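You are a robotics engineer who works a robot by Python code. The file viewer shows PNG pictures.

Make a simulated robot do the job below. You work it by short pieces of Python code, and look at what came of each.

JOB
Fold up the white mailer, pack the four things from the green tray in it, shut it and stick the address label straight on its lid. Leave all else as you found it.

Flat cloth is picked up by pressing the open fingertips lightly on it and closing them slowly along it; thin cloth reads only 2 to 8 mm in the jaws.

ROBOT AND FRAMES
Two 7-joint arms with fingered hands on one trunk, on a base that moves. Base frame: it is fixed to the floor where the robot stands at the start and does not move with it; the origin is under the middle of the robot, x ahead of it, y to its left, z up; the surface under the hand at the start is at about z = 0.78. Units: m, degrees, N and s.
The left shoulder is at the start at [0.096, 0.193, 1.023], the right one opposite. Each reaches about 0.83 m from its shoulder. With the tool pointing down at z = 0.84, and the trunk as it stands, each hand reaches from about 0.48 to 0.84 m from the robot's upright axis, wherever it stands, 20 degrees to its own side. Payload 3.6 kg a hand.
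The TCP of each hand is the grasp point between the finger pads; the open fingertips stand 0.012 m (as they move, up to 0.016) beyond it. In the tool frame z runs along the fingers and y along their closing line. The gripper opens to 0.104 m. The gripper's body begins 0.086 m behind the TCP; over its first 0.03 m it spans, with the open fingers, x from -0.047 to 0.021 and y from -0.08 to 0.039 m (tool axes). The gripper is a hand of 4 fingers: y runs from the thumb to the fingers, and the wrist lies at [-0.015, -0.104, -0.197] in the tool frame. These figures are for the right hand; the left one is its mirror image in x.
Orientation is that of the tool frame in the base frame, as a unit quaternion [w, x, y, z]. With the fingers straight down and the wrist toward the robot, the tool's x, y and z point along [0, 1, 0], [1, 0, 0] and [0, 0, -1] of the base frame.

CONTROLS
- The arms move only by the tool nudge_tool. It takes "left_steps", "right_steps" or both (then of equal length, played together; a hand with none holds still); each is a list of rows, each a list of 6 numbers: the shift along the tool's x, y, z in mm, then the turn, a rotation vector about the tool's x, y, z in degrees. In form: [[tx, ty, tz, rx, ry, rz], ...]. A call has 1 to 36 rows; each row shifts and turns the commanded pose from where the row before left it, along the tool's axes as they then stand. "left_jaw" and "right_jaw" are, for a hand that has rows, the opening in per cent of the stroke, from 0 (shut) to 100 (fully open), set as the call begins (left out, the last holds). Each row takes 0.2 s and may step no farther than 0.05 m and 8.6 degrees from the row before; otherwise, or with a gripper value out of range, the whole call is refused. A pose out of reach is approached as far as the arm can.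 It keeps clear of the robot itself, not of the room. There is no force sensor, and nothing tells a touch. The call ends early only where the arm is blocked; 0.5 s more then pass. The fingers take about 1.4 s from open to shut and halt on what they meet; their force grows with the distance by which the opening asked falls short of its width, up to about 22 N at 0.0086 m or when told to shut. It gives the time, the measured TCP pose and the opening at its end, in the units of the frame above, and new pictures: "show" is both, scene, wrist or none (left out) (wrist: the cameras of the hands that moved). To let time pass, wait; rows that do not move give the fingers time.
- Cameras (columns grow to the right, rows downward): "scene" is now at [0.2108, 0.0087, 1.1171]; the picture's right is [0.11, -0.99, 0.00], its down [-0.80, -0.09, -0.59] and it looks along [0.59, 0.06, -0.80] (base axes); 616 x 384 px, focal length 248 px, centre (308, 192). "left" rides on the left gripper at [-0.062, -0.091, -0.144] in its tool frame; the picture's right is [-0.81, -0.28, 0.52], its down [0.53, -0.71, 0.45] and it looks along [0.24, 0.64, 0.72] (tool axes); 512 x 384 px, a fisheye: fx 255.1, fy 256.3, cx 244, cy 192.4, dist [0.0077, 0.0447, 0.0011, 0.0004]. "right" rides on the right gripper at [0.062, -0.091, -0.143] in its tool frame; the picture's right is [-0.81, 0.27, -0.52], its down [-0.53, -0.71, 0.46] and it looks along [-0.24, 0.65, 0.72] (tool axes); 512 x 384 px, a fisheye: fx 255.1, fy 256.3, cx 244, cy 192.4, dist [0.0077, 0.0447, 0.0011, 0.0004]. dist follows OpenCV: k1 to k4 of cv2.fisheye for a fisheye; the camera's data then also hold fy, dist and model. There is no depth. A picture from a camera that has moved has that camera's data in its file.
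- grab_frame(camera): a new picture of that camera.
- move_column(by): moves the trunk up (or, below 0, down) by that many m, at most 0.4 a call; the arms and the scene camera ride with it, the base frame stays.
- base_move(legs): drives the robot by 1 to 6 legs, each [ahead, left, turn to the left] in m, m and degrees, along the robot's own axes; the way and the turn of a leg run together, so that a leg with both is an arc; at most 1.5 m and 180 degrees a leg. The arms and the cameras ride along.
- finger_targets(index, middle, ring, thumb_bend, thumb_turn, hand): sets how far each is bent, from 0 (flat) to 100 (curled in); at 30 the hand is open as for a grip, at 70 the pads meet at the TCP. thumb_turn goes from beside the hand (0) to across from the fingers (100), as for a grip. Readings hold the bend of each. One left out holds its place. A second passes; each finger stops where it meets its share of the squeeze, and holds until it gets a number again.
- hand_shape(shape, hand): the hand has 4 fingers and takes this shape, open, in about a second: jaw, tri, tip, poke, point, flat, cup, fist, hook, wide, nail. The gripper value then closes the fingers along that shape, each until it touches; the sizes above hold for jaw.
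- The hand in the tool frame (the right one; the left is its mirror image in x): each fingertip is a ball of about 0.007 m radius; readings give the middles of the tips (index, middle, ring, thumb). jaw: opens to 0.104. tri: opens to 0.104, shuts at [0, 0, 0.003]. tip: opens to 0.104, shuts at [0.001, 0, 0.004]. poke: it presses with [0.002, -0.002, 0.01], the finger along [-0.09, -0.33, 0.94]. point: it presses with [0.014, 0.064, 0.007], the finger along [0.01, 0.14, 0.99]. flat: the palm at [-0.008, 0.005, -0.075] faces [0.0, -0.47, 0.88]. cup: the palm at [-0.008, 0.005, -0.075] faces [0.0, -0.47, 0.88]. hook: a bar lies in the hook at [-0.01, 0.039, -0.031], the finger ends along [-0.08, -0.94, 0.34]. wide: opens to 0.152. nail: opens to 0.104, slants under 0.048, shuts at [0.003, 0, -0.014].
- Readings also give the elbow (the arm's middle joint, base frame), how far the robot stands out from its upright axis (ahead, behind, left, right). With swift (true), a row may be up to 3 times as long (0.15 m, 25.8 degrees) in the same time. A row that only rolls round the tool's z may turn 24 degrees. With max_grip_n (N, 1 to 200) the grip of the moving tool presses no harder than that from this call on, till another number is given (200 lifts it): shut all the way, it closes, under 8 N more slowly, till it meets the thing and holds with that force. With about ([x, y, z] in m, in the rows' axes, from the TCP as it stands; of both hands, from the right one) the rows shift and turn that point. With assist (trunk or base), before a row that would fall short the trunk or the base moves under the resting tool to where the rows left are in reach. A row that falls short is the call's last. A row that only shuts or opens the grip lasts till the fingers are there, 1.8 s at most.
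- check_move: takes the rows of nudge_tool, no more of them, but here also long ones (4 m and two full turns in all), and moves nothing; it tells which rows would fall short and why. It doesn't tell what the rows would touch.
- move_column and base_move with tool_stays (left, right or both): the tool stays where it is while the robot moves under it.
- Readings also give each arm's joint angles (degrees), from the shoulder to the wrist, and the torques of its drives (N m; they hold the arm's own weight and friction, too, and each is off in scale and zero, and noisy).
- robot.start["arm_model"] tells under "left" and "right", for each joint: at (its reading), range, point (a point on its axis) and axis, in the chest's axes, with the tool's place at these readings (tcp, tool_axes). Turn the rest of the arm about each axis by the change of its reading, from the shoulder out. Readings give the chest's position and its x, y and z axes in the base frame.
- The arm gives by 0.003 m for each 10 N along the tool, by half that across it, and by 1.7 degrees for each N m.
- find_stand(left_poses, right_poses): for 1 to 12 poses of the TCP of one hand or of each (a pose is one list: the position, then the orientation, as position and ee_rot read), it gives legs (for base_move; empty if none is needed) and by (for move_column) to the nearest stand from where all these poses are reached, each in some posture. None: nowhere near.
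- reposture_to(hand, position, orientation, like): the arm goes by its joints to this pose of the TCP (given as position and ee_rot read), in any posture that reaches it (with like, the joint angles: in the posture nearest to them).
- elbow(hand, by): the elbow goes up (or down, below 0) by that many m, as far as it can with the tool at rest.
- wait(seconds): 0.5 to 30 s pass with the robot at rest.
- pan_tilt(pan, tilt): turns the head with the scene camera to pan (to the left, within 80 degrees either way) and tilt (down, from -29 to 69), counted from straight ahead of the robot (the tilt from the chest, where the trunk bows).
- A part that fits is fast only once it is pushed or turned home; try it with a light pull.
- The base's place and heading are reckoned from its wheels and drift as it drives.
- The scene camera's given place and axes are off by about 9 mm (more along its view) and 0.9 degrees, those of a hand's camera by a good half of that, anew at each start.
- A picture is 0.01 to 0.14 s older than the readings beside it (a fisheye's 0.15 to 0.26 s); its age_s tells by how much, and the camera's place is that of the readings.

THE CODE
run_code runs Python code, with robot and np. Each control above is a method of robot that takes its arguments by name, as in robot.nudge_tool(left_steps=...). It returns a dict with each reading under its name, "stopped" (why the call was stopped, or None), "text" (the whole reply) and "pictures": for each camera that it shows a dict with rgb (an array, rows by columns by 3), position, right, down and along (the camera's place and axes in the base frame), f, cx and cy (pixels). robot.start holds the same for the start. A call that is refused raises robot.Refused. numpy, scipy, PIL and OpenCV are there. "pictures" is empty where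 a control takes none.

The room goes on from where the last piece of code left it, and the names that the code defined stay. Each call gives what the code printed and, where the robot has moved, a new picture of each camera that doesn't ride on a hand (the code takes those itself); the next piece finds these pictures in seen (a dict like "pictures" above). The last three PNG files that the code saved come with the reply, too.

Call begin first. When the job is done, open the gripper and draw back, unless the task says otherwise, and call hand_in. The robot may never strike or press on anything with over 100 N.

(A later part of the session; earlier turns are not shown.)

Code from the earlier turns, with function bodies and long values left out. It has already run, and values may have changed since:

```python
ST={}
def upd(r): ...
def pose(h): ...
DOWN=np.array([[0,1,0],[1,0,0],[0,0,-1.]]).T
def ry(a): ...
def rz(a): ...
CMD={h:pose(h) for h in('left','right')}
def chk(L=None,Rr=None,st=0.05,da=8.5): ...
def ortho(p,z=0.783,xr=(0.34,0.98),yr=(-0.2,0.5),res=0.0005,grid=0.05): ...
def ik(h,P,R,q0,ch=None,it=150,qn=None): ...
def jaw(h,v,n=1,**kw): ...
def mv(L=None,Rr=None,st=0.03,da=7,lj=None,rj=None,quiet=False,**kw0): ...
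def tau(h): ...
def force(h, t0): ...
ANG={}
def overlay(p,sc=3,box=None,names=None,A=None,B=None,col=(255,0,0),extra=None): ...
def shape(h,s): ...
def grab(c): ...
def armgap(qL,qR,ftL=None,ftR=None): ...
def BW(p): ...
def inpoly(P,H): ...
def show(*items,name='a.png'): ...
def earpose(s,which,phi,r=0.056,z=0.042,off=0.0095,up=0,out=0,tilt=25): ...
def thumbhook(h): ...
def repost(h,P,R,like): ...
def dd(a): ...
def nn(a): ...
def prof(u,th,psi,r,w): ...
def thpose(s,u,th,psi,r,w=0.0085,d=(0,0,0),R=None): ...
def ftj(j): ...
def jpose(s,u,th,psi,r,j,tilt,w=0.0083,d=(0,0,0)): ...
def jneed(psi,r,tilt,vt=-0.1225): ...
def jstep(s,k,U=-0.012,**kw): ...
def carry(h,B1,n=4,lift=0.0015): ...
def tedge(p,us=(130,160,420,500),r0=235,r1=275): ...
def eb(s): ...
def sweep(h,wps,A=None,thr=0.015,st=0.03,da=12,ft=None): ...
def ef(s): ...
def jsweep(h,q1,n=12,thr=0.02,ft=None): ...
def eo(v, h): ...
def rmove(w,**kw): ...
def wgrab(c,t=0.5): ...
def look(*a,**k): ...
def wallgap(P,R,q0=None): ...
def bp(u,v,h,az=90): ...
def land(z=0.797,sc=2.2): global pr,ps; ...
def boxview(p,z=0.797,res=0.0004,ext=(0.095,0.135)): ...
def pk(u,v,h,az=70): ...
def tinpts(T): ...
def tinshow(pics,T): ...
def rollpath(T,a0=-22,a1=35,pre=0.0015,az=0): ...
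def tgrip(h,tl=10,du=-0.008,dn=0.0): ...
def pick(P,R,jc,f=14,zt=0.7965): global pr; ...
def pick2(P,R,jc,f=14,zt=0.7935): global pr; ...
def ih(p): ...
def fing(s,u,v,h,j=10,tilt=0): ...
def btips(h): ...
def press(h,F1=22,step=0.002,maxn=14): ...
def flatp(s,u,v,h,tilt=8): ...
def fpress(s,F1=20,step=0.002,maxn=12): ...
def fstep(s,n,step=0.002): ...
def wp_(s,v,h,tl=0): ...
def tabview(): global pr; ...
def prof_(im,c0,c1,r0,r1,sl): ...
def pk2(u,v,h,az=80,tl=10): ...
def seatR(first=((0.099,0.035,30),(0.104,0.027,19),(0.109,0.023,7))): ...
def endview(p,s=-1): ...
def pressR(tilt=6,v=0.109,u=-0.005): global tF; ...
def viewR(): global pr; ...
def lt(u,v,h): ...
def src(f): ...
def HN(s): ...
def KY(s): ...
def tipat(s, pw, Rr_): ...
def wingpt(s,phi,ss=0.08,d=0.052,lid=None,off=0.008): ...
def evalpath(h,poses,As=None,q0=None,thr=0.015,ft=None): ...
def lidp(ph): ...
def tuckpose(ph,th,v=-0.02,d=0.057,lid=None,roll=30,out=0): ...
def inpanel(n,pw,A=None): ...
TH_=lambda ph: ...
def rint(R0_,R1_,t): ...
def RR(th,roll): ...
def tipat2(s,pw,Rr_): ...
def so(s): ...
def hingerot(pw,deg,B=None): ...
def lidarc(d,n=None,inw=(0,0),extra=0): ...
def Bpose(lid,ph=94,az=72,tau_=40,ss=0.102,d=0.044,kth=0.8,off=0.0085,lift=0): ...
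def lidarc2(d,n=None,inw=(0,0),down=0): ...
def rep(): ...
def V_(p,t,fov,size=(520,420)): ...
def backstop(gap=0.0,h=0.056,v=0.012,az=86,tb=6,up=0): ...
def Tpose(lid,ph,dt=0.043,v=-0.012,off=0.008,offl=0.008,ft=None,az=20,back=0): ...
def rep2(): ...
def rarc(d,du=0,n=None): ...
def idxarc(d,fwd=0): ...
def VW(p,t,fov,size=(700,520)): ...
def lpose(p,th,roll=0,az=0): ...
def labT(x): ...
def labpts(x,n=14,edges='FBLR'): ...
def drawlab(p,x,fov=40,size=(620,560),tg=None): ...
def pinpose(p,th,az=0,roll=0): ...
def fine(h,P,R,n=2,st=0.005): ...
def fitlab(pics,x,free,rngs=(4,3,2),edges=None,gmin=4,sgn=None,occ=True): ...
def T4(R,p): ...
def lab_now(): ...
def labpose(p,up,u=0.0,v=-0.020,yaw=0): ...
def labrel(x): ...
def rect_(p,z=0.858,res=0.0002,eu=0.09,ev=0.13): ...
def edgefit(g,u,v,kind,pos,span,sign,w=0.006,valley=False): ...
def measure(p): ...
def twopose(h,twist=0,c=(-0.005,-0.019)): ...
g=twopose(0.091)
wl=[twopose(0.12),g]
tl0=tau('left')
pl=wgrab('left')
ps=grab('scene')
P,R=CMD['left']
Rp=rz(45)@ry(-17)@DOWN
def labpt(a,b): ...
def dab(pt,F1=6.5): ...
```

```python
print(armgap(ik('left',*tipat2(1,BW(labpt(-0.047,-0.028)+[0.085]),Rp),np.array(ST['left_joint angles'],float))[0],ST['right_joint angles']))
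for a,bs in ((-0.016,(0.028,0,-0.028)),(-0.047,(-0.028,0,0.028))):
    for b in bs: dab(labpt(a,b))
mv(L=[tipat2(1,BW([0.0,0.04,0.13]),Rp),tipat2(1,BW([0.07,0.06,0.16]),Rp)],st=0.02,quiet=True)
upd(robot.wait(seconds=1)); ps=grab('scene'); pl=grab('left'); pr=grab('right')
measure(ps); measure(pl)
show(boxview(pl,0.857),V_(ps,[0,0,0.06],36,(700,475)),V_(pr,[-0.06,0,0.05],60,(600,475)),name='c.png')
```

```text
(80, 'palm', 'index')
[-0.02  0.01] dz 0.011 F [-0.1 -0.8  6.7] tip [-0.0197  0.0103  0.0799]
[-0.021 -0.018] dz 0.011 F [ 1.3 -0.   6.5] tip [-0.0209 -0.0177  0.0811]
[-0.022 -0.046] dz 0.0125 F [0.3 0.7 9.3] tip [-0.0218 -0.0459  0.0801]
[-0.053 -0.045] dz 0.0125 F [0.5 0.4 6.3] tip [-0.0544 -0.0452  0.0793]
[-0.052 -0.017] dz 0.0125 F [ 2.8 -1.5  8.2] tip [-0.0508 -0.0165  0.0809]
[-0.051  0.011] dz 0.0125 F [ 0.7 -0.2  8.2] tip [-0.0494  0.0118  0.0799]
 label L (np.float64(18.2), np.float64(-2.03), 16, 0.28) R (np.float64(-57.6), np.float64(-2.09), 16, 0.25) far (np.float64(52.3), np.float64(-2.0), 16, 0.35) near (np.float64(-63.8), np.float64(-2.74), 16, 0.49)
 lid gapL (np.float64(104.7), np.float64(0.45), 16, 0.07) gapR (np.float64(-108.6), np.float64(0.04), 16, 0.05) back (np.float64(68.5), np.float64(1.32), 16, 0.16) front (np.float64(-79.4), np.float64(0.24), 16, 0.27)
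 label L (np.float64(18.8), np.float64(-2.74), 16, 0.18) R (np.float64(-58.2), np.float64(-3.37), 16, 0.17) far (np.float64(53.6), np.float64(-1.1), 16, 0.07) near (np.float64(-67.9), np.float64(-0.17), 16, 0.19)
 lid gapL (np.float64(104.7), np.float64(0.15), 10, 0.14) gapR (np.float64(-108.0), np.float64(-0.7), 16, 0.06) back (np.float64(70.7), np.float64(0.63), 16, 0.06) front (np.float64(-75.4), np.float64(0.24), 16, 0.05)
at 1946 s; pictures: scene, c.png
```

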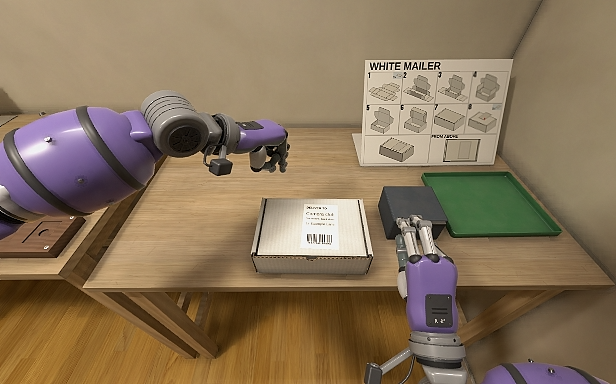

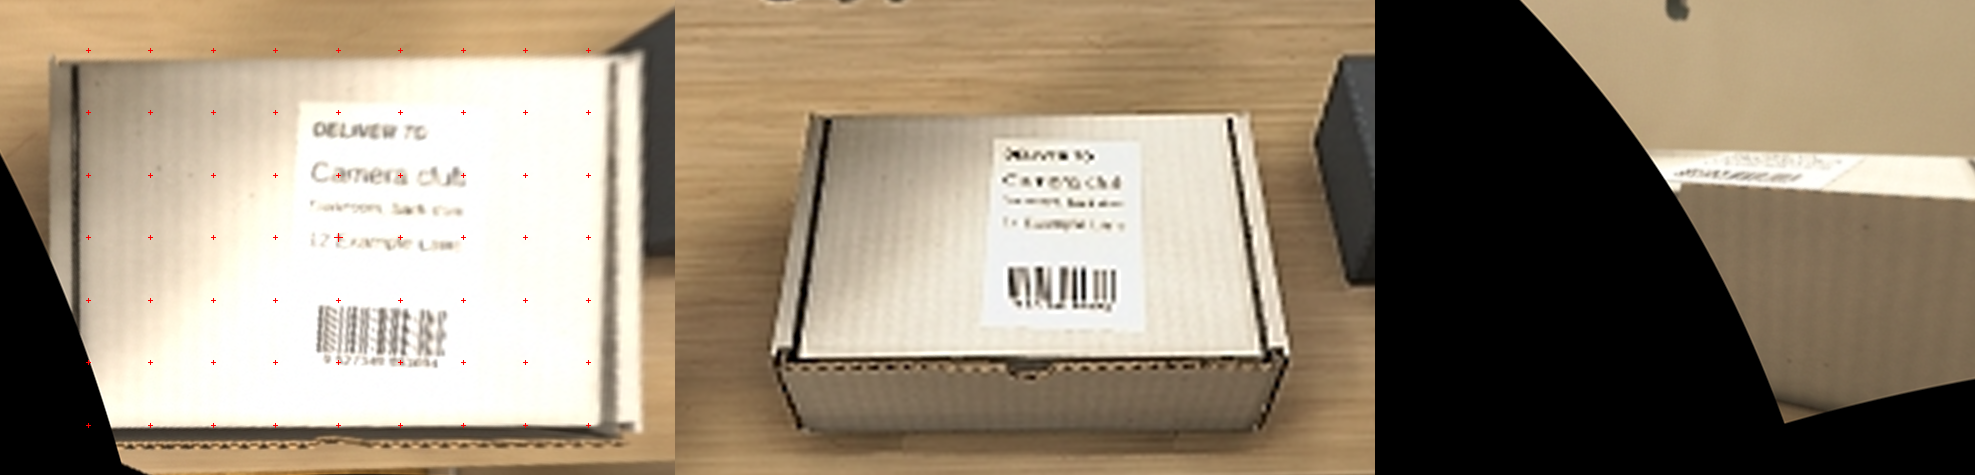

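```python
P,R=CMD['left']
wl=[(np.array([0.47,0.22,0.99]),R),(np.array([0.40,0.32,1.0]),rz(-55)@DOWN)]
o,ob=sweep('left',wl)
if not o and not ob and 'every' in chk(L=wl)['text']: mv(L=wl)
P,R=CMD['right']
wr=[(np.array([0.39,-0.20,0.94]),R),(np.array([0.385,-0.27,0.945]),R)]
o,ob=sweep('right',wr); print([wallgap(*w_)[0] for w_ in wr])
if not o and not ob: rmove(wr)
shape('left','jaw'); shape('right','jaw')
jaw('left',100); jaw('right',100)
print(ST['left_width'],ST['right_width'],ST['stands out'],ST['right_elbow'])
ps0=grab('scene')
upd(robot.wait(seconds=30))
ps=grab('scene'); measure(ps0); measure(ps)
ANG.update(lid=90,tuck=88)
pl=grab('left')
show(V_(ps,[0,0,0.06],36,(760,520)),V_(pl,[0,0,0.05],45,(760,520)),name='c.png')
```

```text
sweep {} {} (242, 'index', 'index') [ 97.  83. -61. 116. 105. -64. -24.]
every row is in reach
left fingertips at the last pose, as now bent (base frame): [[0.397, 0.318, 0.998], [0.404, 0.329, 1.048], [0.416, 0.34, 1.056], [0.393, 0.319, 1.042]]
left P [0.3995 0.3177 1.0038] err mm [-0.5 -2.3  3.8] rot [-0.3 -0.1 -0.2] w 0.0002 q [95.8, 82.0, -59.1, 116.0, 105.4, -64.6, -23.8]
sweep {} {} (410, 'index', 'cam') [ 58.  82. -93. 124. -86. -88. 139.]
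[np.float64(-0.492), np.float64(-0.511)]
right P [ 0.3875 -0.2704  0.9396] err mm [ 2.5 -0.4 -5.4] rot [-0.  -0.   0.1] w 0.0204 q [54.1, 81.1, -89.0, 122.6, -86.3, -87.4, 139.0]
right extent y -0.513
0.0983 0.0974 [0.511, 0.26, 0.565, 0.562] [0.0619, -0.4485, 1.0954]
 label L (np.float64(18.3), np.float64(-2.09), 16, 0.35) R (np.float64(-57.8), np.float64(-2.19), 16, 0.22) far (np.float64(48.9), np.float64(3.29), 16, 0.45) near (np.float64(-64.5), np.float64(-1.8), 16, 0.35)
 lid gapL (np.float64(104.7), np.float64(0.48), 16, 0.07) gapR (np.float64(-108.6), np.float64(0.07), 16, 0.17) back (np.float64(69.3), np.float64(0.88), 16, 0.06) front (np.float64(-79.3), np.float64(0.23), 16, 0.35)
 label L (np.float64(18.2), np.float64(-1.94), 16, 0.26) R (np.float64(-57.8), np.float64(-2.2), 16, 0.33) far (np.float64(50.1), np.float64(1.44), 16, 0.65) near (np.float64(-64.1), np.float64(-2.33), 16, 0.42)
 lid gapL (np.float64(104.7), np.float64(0.48), 16, 0.07) gapR (np.float64(-108.6), np.float64(0.07), 16, 0.17) back (np.float64(69.3), np.float64(0.9), 16, 0.05) front (np.float64(-79.3), np.float64(0.23), 16, 0.35)
at 1988 s; pictures: scene, c.png
```

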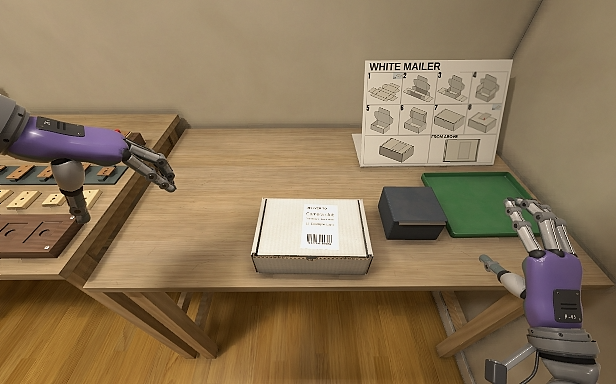

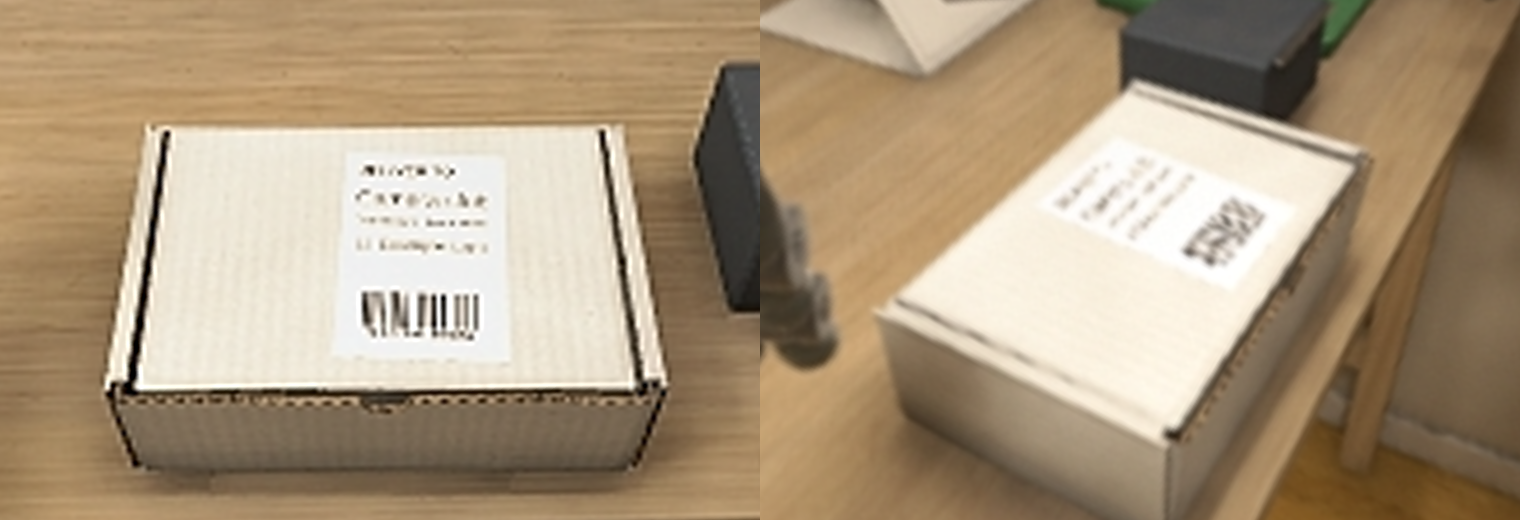

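```python
p0=robot.start['pictures']['scene']
kw=dict(z=0.80,xr=(0.36,0.86),yr=(-0.62,0.0),res=0.001,grid=0.05)
show(ortho(p0,**kw),ortho(ps,**kw),name='c.png')
```

```text
at 1988 s; pictures: c.png
```

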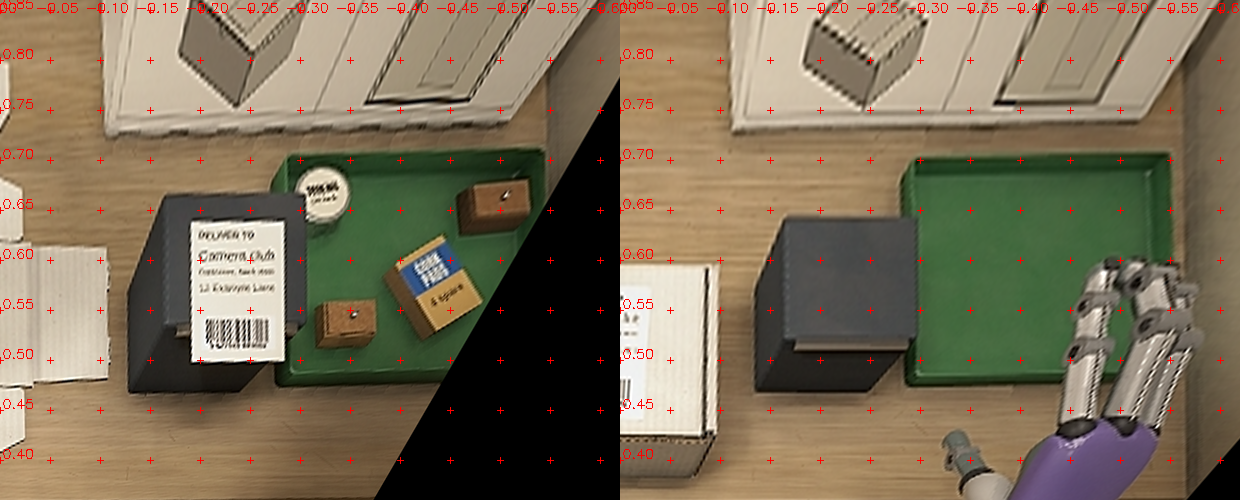

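Request:
hand_in()

```text
Handed in.
```

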